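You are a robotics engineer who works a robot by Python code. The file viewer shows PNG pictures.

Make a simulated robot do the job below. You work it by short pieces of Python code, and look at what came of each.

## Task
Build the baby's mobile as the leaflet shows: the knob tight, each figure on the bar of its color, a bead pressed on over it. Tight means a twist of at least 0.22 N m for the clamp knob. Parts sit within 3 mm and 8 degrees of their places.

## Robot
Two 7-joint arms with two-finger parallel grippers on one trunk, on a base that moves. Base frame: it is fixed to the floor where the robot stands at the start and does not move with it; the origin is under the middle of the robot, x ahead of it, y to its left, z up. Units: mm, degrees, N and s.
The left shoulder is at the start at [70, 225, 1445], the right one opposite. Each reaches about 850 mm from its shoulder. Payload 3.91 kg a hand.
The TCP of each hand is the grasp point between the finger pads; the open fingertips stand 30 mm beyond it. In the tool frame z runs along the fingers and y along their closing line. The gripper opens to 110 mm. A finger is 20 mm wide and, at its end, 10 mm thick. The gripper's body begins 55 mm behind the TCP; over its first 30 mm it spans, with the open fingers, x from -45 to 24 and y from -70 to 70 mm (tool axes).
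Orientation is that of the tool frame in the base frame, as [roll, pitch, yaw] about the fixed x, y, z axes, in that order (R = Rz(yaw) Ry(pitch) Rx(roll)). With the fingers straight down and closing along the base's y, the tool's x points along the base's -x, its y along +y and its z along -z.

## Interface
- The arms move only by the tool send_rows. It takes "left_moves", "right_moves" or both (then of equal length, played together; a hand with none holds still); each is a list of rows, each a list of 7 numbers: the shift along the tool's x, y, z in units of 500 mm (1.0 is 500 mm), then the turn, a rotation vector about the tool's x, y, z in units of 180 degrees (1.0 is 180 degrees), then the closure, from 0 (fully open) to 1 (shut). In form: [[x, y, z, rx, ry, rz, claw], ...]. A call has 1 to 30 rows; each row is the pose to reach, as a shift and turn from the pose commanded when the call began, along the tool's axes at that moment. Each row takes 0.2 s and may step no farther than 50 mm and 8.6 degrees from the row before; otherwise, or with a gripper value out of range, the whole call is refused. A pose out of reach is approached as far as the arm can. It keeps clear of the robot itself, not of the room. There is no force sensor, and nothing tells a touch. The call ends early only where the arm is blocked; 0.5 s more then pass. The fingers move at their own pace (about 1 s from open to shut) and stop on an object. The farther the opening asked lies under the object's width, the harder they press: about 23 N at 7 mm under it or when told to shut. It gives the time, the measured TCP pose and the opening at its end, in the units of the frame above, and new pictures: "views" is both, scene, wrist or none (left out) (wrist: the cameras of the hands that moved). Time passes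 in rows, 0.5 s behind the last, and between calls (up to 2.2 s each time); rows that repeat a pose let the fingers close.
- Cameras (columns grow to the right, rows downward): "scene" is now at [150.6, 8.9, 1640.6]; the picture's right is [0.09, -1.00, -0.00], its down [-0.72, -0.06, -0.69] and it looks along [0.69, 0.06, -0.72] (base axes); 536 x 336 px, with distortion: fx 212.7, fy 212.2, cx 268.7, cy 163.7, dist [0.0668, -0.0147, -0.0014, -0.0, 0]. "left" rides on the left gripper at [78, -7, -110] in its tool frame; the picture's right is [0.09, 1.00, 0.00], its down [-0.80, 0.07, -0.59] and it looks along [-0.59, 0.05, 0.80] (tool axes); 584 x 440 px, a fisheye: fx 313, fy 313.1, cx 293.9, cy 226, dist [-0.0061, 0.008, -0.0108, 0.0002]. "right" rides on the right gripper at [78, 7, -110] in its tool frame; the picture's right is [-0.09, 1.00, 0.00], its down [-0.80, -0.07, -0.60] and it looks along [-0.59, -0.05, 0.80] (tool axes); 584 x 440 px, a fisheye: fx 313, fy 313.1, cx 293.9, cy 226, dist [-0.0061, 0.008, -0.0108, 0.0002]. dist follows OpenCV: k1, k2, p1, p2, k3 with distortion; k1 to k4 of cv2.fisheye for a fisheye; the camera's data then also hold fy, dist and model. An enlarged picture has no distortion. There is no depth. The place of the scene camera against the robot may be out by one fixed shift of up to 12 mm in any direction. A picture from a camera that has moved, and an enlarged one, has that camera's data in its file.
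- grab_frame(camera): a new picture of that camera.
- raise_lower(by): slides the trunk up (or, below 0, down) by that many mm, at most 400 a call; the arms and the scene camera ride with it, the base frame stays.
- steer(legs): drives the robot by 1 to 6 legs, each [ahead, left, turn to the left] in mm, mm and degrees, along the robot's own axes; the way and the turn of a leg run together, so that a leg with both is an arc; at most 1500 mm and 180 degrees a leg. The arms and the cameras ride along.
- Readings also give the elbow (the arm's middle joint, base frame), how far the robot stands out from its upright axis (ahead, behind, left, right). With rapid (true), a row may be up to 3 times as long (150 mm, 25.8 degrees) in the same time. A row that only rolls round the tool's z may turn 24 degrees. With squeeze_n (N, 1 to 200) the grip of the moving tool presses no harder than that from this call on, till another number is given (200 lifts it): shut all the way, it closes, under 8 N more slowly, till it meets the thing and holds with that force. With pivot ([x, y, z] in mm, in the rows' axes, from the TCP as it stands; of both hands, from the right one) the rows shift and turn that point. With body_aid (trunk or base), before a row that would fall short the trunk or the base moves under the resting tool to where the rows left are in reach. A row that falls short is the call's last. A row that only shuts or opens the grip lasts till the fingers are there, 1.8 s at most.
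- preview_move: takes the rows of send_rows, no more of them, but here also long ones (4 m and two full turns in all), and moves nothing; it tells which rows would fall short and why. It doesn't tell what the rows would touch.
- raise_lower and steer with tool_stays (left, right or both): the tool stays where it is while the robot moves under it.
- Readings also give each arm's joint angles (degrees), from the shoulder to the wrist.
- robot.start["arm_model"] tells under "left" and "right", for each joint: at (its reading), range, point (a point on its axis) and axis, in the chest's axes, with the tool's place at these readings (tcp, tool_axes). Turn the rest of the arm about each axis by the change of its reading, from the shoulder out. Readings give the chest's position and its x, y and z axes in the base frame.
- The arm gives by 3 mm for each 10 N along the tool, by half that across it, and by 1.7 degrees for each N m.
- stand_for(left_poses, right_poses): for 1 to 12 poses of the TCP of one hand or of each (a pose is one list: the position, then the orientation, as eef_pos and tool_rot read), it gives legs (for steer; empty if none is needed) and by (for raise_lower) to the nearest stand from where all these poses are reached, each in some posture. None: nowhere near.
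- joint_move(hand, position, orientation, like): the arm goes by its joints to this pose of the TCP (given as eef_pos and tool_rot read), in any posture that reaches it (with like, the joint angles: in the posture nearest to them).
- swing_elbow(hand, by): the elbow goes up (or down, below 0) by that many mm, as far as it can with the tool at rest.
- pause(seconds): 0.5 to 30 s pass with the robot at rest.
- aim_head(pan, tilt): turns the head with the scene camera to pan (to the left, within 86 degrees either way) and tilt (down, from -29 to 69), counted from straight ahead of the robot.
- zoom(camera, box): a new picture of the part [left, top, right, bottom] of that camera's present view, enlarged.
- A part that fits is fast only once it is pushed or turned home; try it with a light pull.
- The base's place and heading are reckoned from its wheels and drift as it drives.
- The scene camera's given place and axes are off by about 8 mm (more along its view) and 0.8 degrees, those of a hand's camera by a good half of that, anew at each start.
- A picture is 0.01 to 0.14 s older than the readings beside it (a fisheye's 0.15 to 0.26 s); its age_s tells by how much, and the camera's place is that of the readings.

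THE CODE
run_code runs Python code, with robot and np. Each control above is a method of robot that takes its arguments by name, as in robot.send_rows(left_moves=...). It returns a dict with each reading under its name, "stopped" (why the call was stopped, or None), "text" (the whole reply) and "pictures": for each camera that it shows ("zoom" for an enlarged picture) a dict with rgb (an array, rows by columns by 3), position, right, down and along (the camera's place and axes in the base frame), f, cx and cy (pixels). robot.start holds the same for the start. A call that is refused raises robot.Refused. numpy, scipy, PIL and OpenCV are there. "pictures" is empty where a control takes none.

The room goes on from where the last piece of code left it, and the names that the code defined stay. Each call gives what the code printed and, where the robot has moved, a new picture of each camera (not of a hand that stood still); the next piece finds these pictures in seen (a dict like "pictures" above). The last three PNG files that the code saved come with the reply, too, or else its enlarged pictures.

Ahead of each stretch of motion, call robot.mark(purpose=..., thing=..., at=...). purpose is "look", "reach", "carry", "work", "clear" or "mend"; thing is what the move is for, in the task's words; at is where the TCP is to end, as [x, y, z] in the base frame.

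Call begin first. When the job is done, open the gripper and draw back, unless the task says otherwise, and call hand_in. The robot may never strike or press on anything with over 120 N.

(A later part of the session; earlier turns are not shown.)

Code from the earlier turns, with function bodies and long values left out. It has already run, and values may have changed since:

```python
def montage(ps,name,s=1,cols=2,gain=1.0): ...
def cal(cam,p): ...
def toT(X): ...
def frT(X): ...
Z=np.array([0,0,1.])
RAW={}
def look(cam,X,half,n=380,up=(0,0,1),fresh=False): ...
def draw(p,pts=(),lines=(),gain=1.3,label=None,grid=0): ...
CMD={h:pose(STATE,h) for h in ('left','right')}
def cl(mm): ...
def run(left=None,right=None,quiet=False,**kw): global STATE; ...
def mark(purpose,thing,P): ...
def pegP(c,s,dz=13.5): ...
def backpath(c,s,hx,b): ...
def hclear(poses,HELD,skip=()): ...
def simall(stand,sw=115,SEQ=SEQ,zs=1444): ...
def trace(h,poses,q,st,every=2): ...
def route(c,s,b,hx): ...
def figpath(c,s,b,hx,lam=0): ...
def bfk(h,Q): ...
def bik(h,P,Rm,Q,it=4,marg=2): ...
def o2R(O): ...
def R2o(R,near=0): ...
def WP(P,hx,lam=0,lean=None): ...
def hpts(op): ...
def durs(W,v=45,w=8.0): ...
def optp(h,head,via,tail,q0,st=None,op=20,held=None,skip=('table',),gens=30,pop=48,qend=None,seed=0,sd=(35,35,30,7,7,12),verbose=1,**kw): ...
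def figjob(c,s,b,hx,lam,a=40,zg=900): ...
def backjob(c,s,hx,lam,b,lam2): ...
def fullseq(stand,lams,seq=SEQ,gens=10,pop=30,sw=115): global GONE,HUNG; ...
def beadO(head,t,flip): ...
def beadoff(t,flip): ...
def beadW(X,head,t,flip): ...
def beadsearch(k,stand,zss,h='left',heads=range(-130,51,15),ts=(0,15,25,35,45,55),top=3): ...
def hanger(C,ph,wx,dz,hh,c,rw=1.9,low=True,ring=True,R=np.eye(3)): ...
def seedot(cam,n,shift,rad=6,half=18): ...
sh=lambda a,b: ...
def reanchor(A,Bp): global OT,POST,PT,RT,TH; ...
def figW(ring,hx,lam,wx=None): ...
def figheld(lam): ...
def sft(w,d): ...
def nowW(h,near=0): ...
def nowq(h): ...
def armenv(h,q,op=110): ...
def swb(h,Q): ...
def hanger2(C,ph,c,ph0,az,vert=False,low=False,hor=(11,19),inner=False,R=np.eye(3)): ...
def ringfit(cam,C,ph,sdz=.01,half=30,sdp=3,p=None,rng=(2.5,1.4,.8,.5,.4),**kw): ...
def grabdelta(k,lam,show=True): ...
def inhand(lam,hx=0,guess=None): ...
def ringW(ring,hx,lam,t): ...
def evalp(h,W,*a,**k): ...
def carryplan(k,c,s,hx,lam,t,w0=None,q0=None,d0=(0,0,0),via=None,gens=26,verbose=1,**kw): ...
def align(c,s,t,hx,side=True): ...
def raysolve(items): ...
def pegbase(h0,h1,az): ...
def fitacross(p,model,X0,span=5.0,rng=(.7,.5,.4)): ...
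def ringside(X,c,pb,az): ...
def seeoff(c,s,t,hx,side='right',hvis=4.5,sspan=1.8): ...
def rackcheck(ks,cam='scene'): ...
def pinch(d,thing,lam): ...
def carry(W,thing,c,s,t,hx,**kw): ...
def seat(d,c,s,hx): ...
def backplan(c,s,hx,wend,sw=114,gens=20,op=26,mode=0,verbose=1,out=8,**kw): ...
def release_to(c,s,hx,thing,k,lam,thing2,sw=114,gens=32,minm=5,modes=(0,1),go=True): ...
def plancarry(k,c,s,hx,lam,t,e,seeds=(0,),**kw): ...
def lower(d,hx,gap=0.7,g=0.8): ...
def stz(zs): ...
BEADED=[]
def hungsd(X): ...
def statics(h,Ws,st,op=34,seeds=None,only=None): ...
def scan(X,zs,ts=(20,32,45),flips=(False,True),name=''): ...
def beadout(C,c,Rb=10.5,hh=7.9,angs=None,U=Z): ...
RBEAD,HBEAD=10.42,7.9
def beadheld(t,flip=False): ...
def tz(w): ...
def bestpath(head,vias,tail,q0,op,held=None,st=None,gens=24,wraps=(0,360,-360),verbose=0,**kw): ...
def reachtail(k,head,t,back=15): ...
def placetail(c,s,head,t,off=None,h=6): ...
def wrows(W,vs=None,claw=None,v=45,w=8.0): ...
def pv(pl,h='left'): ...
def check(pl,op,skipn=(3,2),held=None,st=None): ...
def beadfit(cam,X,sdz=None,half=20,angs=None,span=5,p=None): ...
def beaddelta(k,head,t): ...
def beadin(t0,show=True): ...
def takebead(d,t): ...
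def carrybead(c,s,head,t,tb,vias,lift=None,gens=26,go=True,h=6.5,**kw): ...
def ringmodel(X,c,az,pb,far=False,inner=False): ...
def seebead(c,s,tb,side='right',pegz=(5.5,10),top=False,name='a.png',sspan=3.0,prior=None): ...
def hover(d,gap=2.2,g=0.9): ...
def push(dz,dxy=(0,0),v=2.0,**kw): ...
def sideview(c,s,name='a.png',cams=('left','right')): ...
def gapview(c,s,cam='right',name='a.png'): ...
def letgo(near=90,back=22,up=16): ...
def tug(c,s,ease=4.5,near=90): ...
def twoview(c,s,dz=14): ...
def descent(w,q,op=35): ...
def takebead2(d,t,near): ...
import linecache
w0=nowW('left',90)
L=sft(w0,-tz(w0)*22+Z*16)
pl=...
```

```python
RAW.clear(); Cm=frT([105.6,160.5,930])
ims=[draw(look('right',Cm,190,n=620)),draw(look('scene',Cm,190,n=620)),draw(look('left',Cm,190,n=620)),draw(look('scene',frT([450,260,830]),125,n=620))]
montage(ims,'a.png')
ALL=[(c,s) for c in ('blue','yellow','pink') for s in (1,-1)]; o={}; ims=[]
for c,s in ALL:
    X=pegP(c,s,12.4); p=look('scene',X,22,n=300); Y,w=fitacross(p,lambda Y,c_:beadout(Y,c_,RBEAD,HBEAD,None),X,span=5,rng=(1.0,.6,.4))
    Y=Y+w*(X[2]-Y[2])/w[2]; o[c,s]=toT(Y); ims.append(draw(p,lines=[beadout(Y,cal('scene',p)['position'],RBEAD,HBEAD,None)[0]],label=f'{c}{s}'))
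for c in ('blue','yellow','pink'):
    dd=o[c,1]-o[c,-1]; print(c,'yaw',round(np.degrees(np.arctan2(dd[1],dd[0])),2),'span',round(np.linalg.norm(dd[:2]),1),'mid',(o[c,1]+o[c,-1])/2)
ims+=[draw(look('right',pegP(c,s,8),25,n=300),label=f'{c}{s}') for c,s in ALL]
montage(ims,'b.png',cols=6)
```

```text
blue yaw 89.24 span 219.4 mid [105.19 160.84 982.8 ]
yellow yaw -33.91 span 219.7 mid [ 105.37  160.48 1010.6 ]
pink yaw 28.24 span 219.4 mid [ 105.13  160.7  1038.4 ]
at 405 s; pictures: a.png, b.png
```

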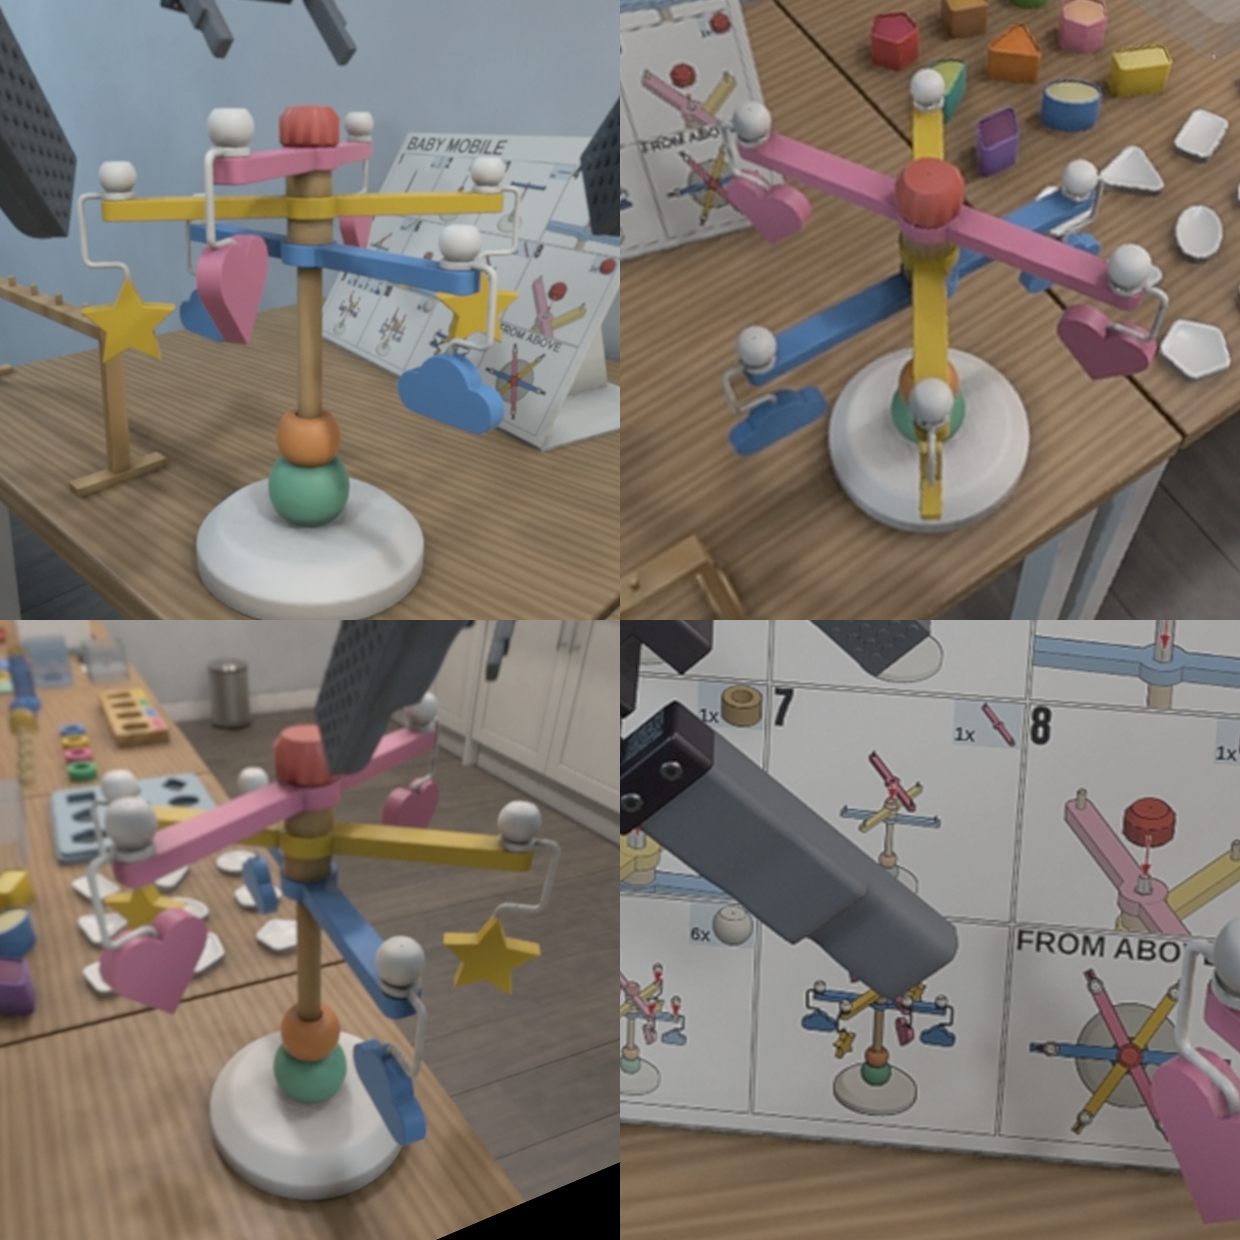

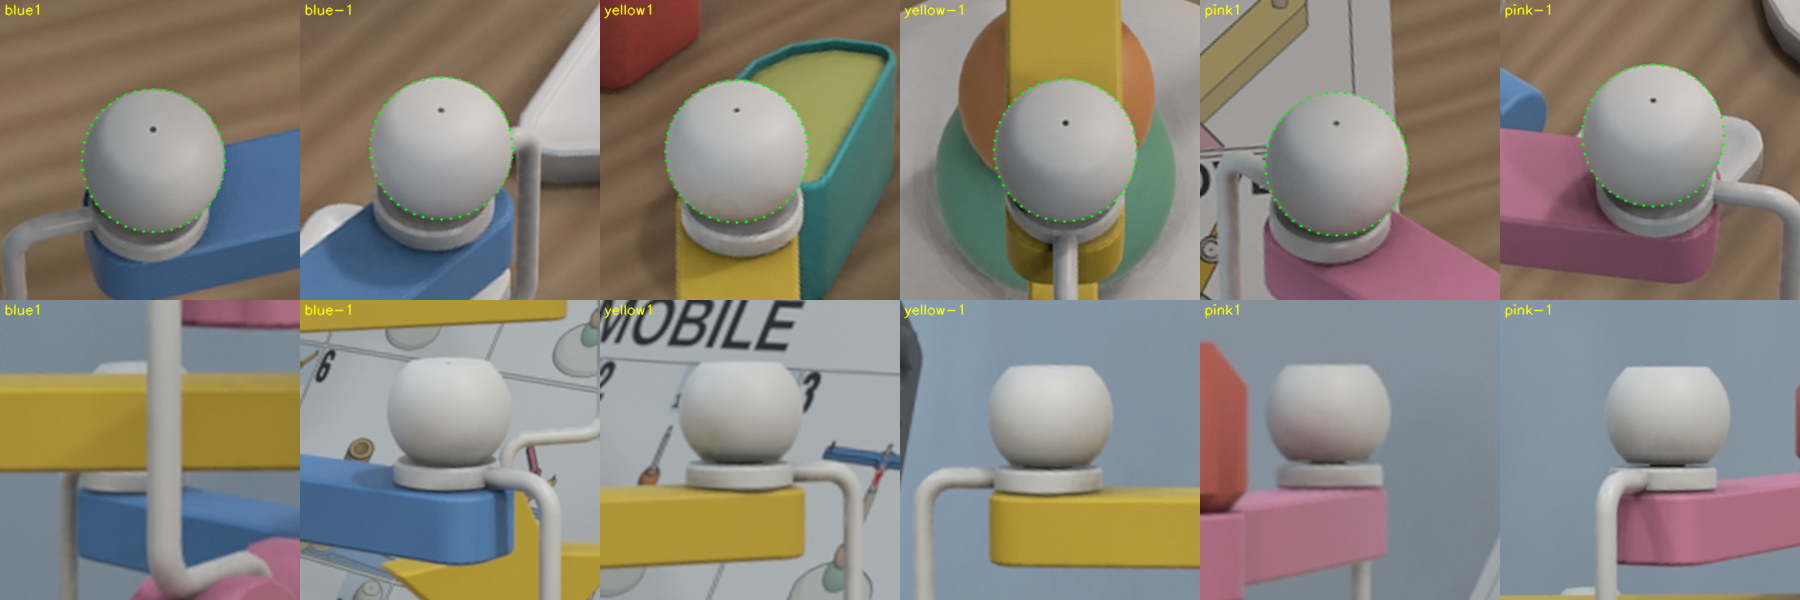

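```python
hits=[]
for i in range(1,300):
    src=''.join(linecache.getlines(f'code{i}'))
    if 'knob' in src.lower() and ("'work'" in src or 'def knob' in src or 'flute' in src or 'def kang' in src): hits.append(i)
print(hits)
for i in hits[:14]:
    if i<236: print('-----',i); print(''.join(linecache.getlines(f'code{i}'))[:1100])
```

```text
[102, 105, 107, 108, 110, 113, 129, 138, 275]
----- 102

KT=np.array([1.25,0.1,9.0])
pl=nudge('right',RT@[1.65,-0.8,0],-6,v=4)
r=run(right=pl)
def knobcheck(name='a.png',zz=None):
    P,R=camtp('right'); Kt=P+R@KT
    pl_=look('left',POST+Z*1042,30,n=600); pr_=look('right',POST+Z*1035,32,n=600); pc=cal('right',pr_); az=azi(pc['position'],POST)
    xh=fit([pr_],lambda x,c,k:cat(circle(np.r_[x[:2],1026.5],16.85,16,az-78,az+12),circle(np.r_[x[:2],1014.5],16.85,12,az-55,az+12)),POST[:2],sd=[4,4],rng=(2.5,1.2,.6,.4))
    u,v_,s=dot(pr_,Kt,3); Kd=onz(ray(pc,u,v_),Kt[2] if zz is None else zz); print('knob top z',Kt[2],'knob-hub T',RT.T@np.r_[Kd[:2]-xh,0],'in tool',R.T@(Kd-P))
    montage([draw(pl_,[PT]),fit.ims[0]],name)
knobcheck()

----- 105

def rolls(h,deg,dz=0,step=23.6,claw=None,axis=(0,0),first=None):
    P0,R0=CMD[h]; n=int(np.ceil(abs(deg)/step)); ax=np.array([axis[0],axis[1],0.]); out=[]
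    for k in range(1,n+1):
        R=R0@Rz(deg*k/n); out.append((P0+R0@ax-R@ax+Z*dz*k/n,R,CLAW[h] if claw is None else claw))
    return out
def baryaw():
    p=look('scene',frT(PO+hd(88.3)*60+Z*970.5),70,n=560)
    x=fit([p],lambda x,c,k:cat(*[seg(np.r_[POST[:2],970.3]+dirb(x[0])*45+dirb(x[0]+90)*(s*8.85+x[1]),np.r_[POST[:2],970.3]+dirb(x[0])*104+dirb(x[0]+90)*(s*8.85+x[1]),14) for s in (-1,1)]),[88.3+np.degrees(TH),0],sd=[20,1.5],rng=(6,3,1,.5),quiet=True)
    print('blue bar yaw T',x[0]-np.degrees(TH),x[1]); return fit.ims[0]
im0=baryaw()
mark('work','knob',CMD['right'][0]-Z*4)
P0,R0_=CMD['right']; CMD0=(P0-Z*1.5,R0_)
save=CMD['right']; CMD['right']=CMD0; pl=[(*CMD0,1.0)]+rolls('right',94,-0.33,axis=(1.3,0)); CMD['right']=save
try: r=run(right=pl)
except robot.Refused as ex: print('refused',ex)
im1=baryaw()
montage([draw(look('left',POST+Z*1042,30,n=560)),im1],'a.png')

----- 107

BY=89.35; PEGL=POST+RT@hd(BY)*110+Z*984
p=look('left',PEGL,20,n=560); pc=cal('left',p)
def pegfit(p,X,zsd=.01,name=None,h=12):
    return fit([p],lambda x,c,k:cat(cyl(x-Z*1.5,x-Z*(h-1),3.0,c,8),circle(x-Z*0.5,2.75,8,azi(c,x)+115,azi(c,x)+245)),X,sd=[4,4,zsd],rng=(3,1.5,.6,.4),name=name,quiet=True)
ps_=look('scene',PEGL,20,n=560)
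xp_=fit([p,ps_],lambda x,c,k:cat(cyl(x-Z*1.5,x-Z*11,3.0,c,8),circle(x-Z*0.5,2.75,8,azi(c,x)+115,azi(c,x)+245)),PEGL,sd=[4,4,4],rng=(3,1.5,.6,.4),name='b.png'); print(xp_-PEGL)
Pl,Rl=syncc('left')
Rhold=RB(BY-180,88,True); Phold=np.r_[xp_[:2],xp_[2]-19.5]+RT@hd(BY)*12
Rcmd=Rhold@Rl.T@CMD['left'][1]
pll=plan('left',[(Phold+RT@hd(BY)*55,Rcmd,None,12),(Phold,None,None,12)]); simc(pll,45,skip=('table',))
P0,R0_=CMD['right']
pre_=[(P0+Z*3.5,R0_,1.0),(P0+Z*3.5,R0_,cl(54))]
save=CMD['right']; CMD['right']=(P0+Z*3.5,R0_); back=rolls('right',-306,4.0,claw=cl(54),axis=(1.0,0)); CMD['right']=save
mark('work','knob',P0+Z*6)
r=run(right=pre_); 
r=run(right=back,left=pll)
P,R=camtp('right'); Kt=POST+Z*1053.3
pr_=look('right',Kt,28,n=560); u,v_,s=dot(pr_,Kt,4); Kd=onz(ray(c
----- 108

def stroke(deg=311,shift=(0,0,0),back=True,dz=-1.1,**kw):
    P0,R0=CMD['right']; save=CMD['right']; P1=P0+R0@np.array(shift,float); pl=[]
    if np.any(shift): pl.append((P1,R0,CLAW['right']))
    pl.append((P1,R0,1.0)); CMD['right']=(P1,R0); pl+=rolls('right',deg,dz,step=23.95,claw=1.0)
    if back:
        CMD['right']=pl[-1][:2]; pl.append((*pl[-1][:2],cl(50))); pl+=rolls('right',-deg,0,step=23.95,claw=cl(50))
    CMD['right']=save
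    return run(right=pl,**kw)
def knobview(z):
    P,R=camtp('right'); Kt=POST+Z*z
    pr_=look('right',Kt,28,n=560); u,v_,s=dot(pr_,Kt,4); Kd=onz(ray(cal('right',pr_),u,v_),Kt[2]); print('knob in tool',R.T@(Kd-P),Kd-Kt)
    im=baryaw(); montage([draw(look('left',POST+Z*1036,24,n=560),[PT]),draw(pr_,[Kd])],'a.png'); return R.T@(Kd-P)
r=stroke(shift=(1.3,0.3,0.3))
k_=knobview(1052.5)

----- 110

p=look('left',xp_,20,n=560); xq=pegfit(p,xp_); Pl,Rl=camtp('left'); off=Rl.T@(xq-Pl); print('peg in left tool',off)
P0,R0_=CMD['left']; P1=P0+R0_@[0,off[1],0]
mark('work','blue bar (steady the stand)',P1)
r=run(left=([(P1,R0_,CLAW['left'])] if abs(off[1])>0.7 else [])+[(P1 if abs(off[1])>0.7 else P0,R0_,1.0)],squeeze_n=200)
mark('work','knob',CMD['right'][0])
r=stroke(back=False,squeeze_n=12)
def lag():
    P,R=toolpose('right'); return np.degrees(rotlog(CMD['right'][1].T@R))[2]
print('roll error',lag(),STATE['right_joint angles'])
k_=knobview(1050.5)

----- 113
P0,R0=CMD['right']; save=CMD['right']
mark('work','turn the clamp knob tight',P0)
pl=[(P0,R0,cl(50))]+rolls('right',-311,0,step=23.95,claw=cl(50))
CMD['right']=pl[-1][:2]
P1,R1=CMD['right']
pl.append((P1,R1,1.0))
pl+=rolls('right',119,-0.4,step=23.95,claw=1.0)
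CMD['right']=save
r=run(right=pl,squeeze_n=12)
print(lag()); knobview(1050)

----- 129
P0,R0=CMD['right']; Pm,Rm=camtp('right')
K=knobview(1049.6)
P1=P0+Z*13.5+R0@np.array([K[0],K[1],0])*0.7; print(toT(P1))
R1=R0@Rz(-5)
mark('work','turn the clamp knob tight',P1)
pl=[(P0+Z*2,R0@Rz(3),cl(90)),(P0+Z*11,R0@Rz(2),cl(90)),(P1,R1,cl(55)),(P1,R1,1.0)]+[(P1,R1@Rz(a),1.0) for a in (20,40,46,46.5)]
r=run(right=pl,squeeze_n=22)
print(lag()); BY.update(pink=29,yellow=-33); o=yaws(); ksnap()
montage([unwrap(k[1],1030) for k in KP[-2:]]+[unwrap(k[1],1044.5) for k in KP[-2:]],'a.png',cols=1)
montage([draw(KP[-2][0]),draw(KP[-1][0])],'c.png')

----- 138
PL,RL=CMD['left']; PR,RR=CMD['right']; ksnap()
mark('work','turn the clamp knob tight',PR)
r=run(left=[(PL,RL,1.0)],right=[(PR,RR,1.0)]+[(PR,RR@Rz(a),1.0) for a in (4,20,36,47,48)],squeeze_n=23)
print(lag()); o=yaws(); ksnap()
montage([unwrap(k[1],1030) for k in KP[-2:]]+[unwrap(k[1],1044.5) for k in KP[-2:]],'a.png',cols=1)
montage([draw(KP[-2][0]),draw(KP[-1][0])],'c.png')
at 405 s; pictures: none, as the robot has not moved
```

Request:
hand_in()

```text
Handed in.
```

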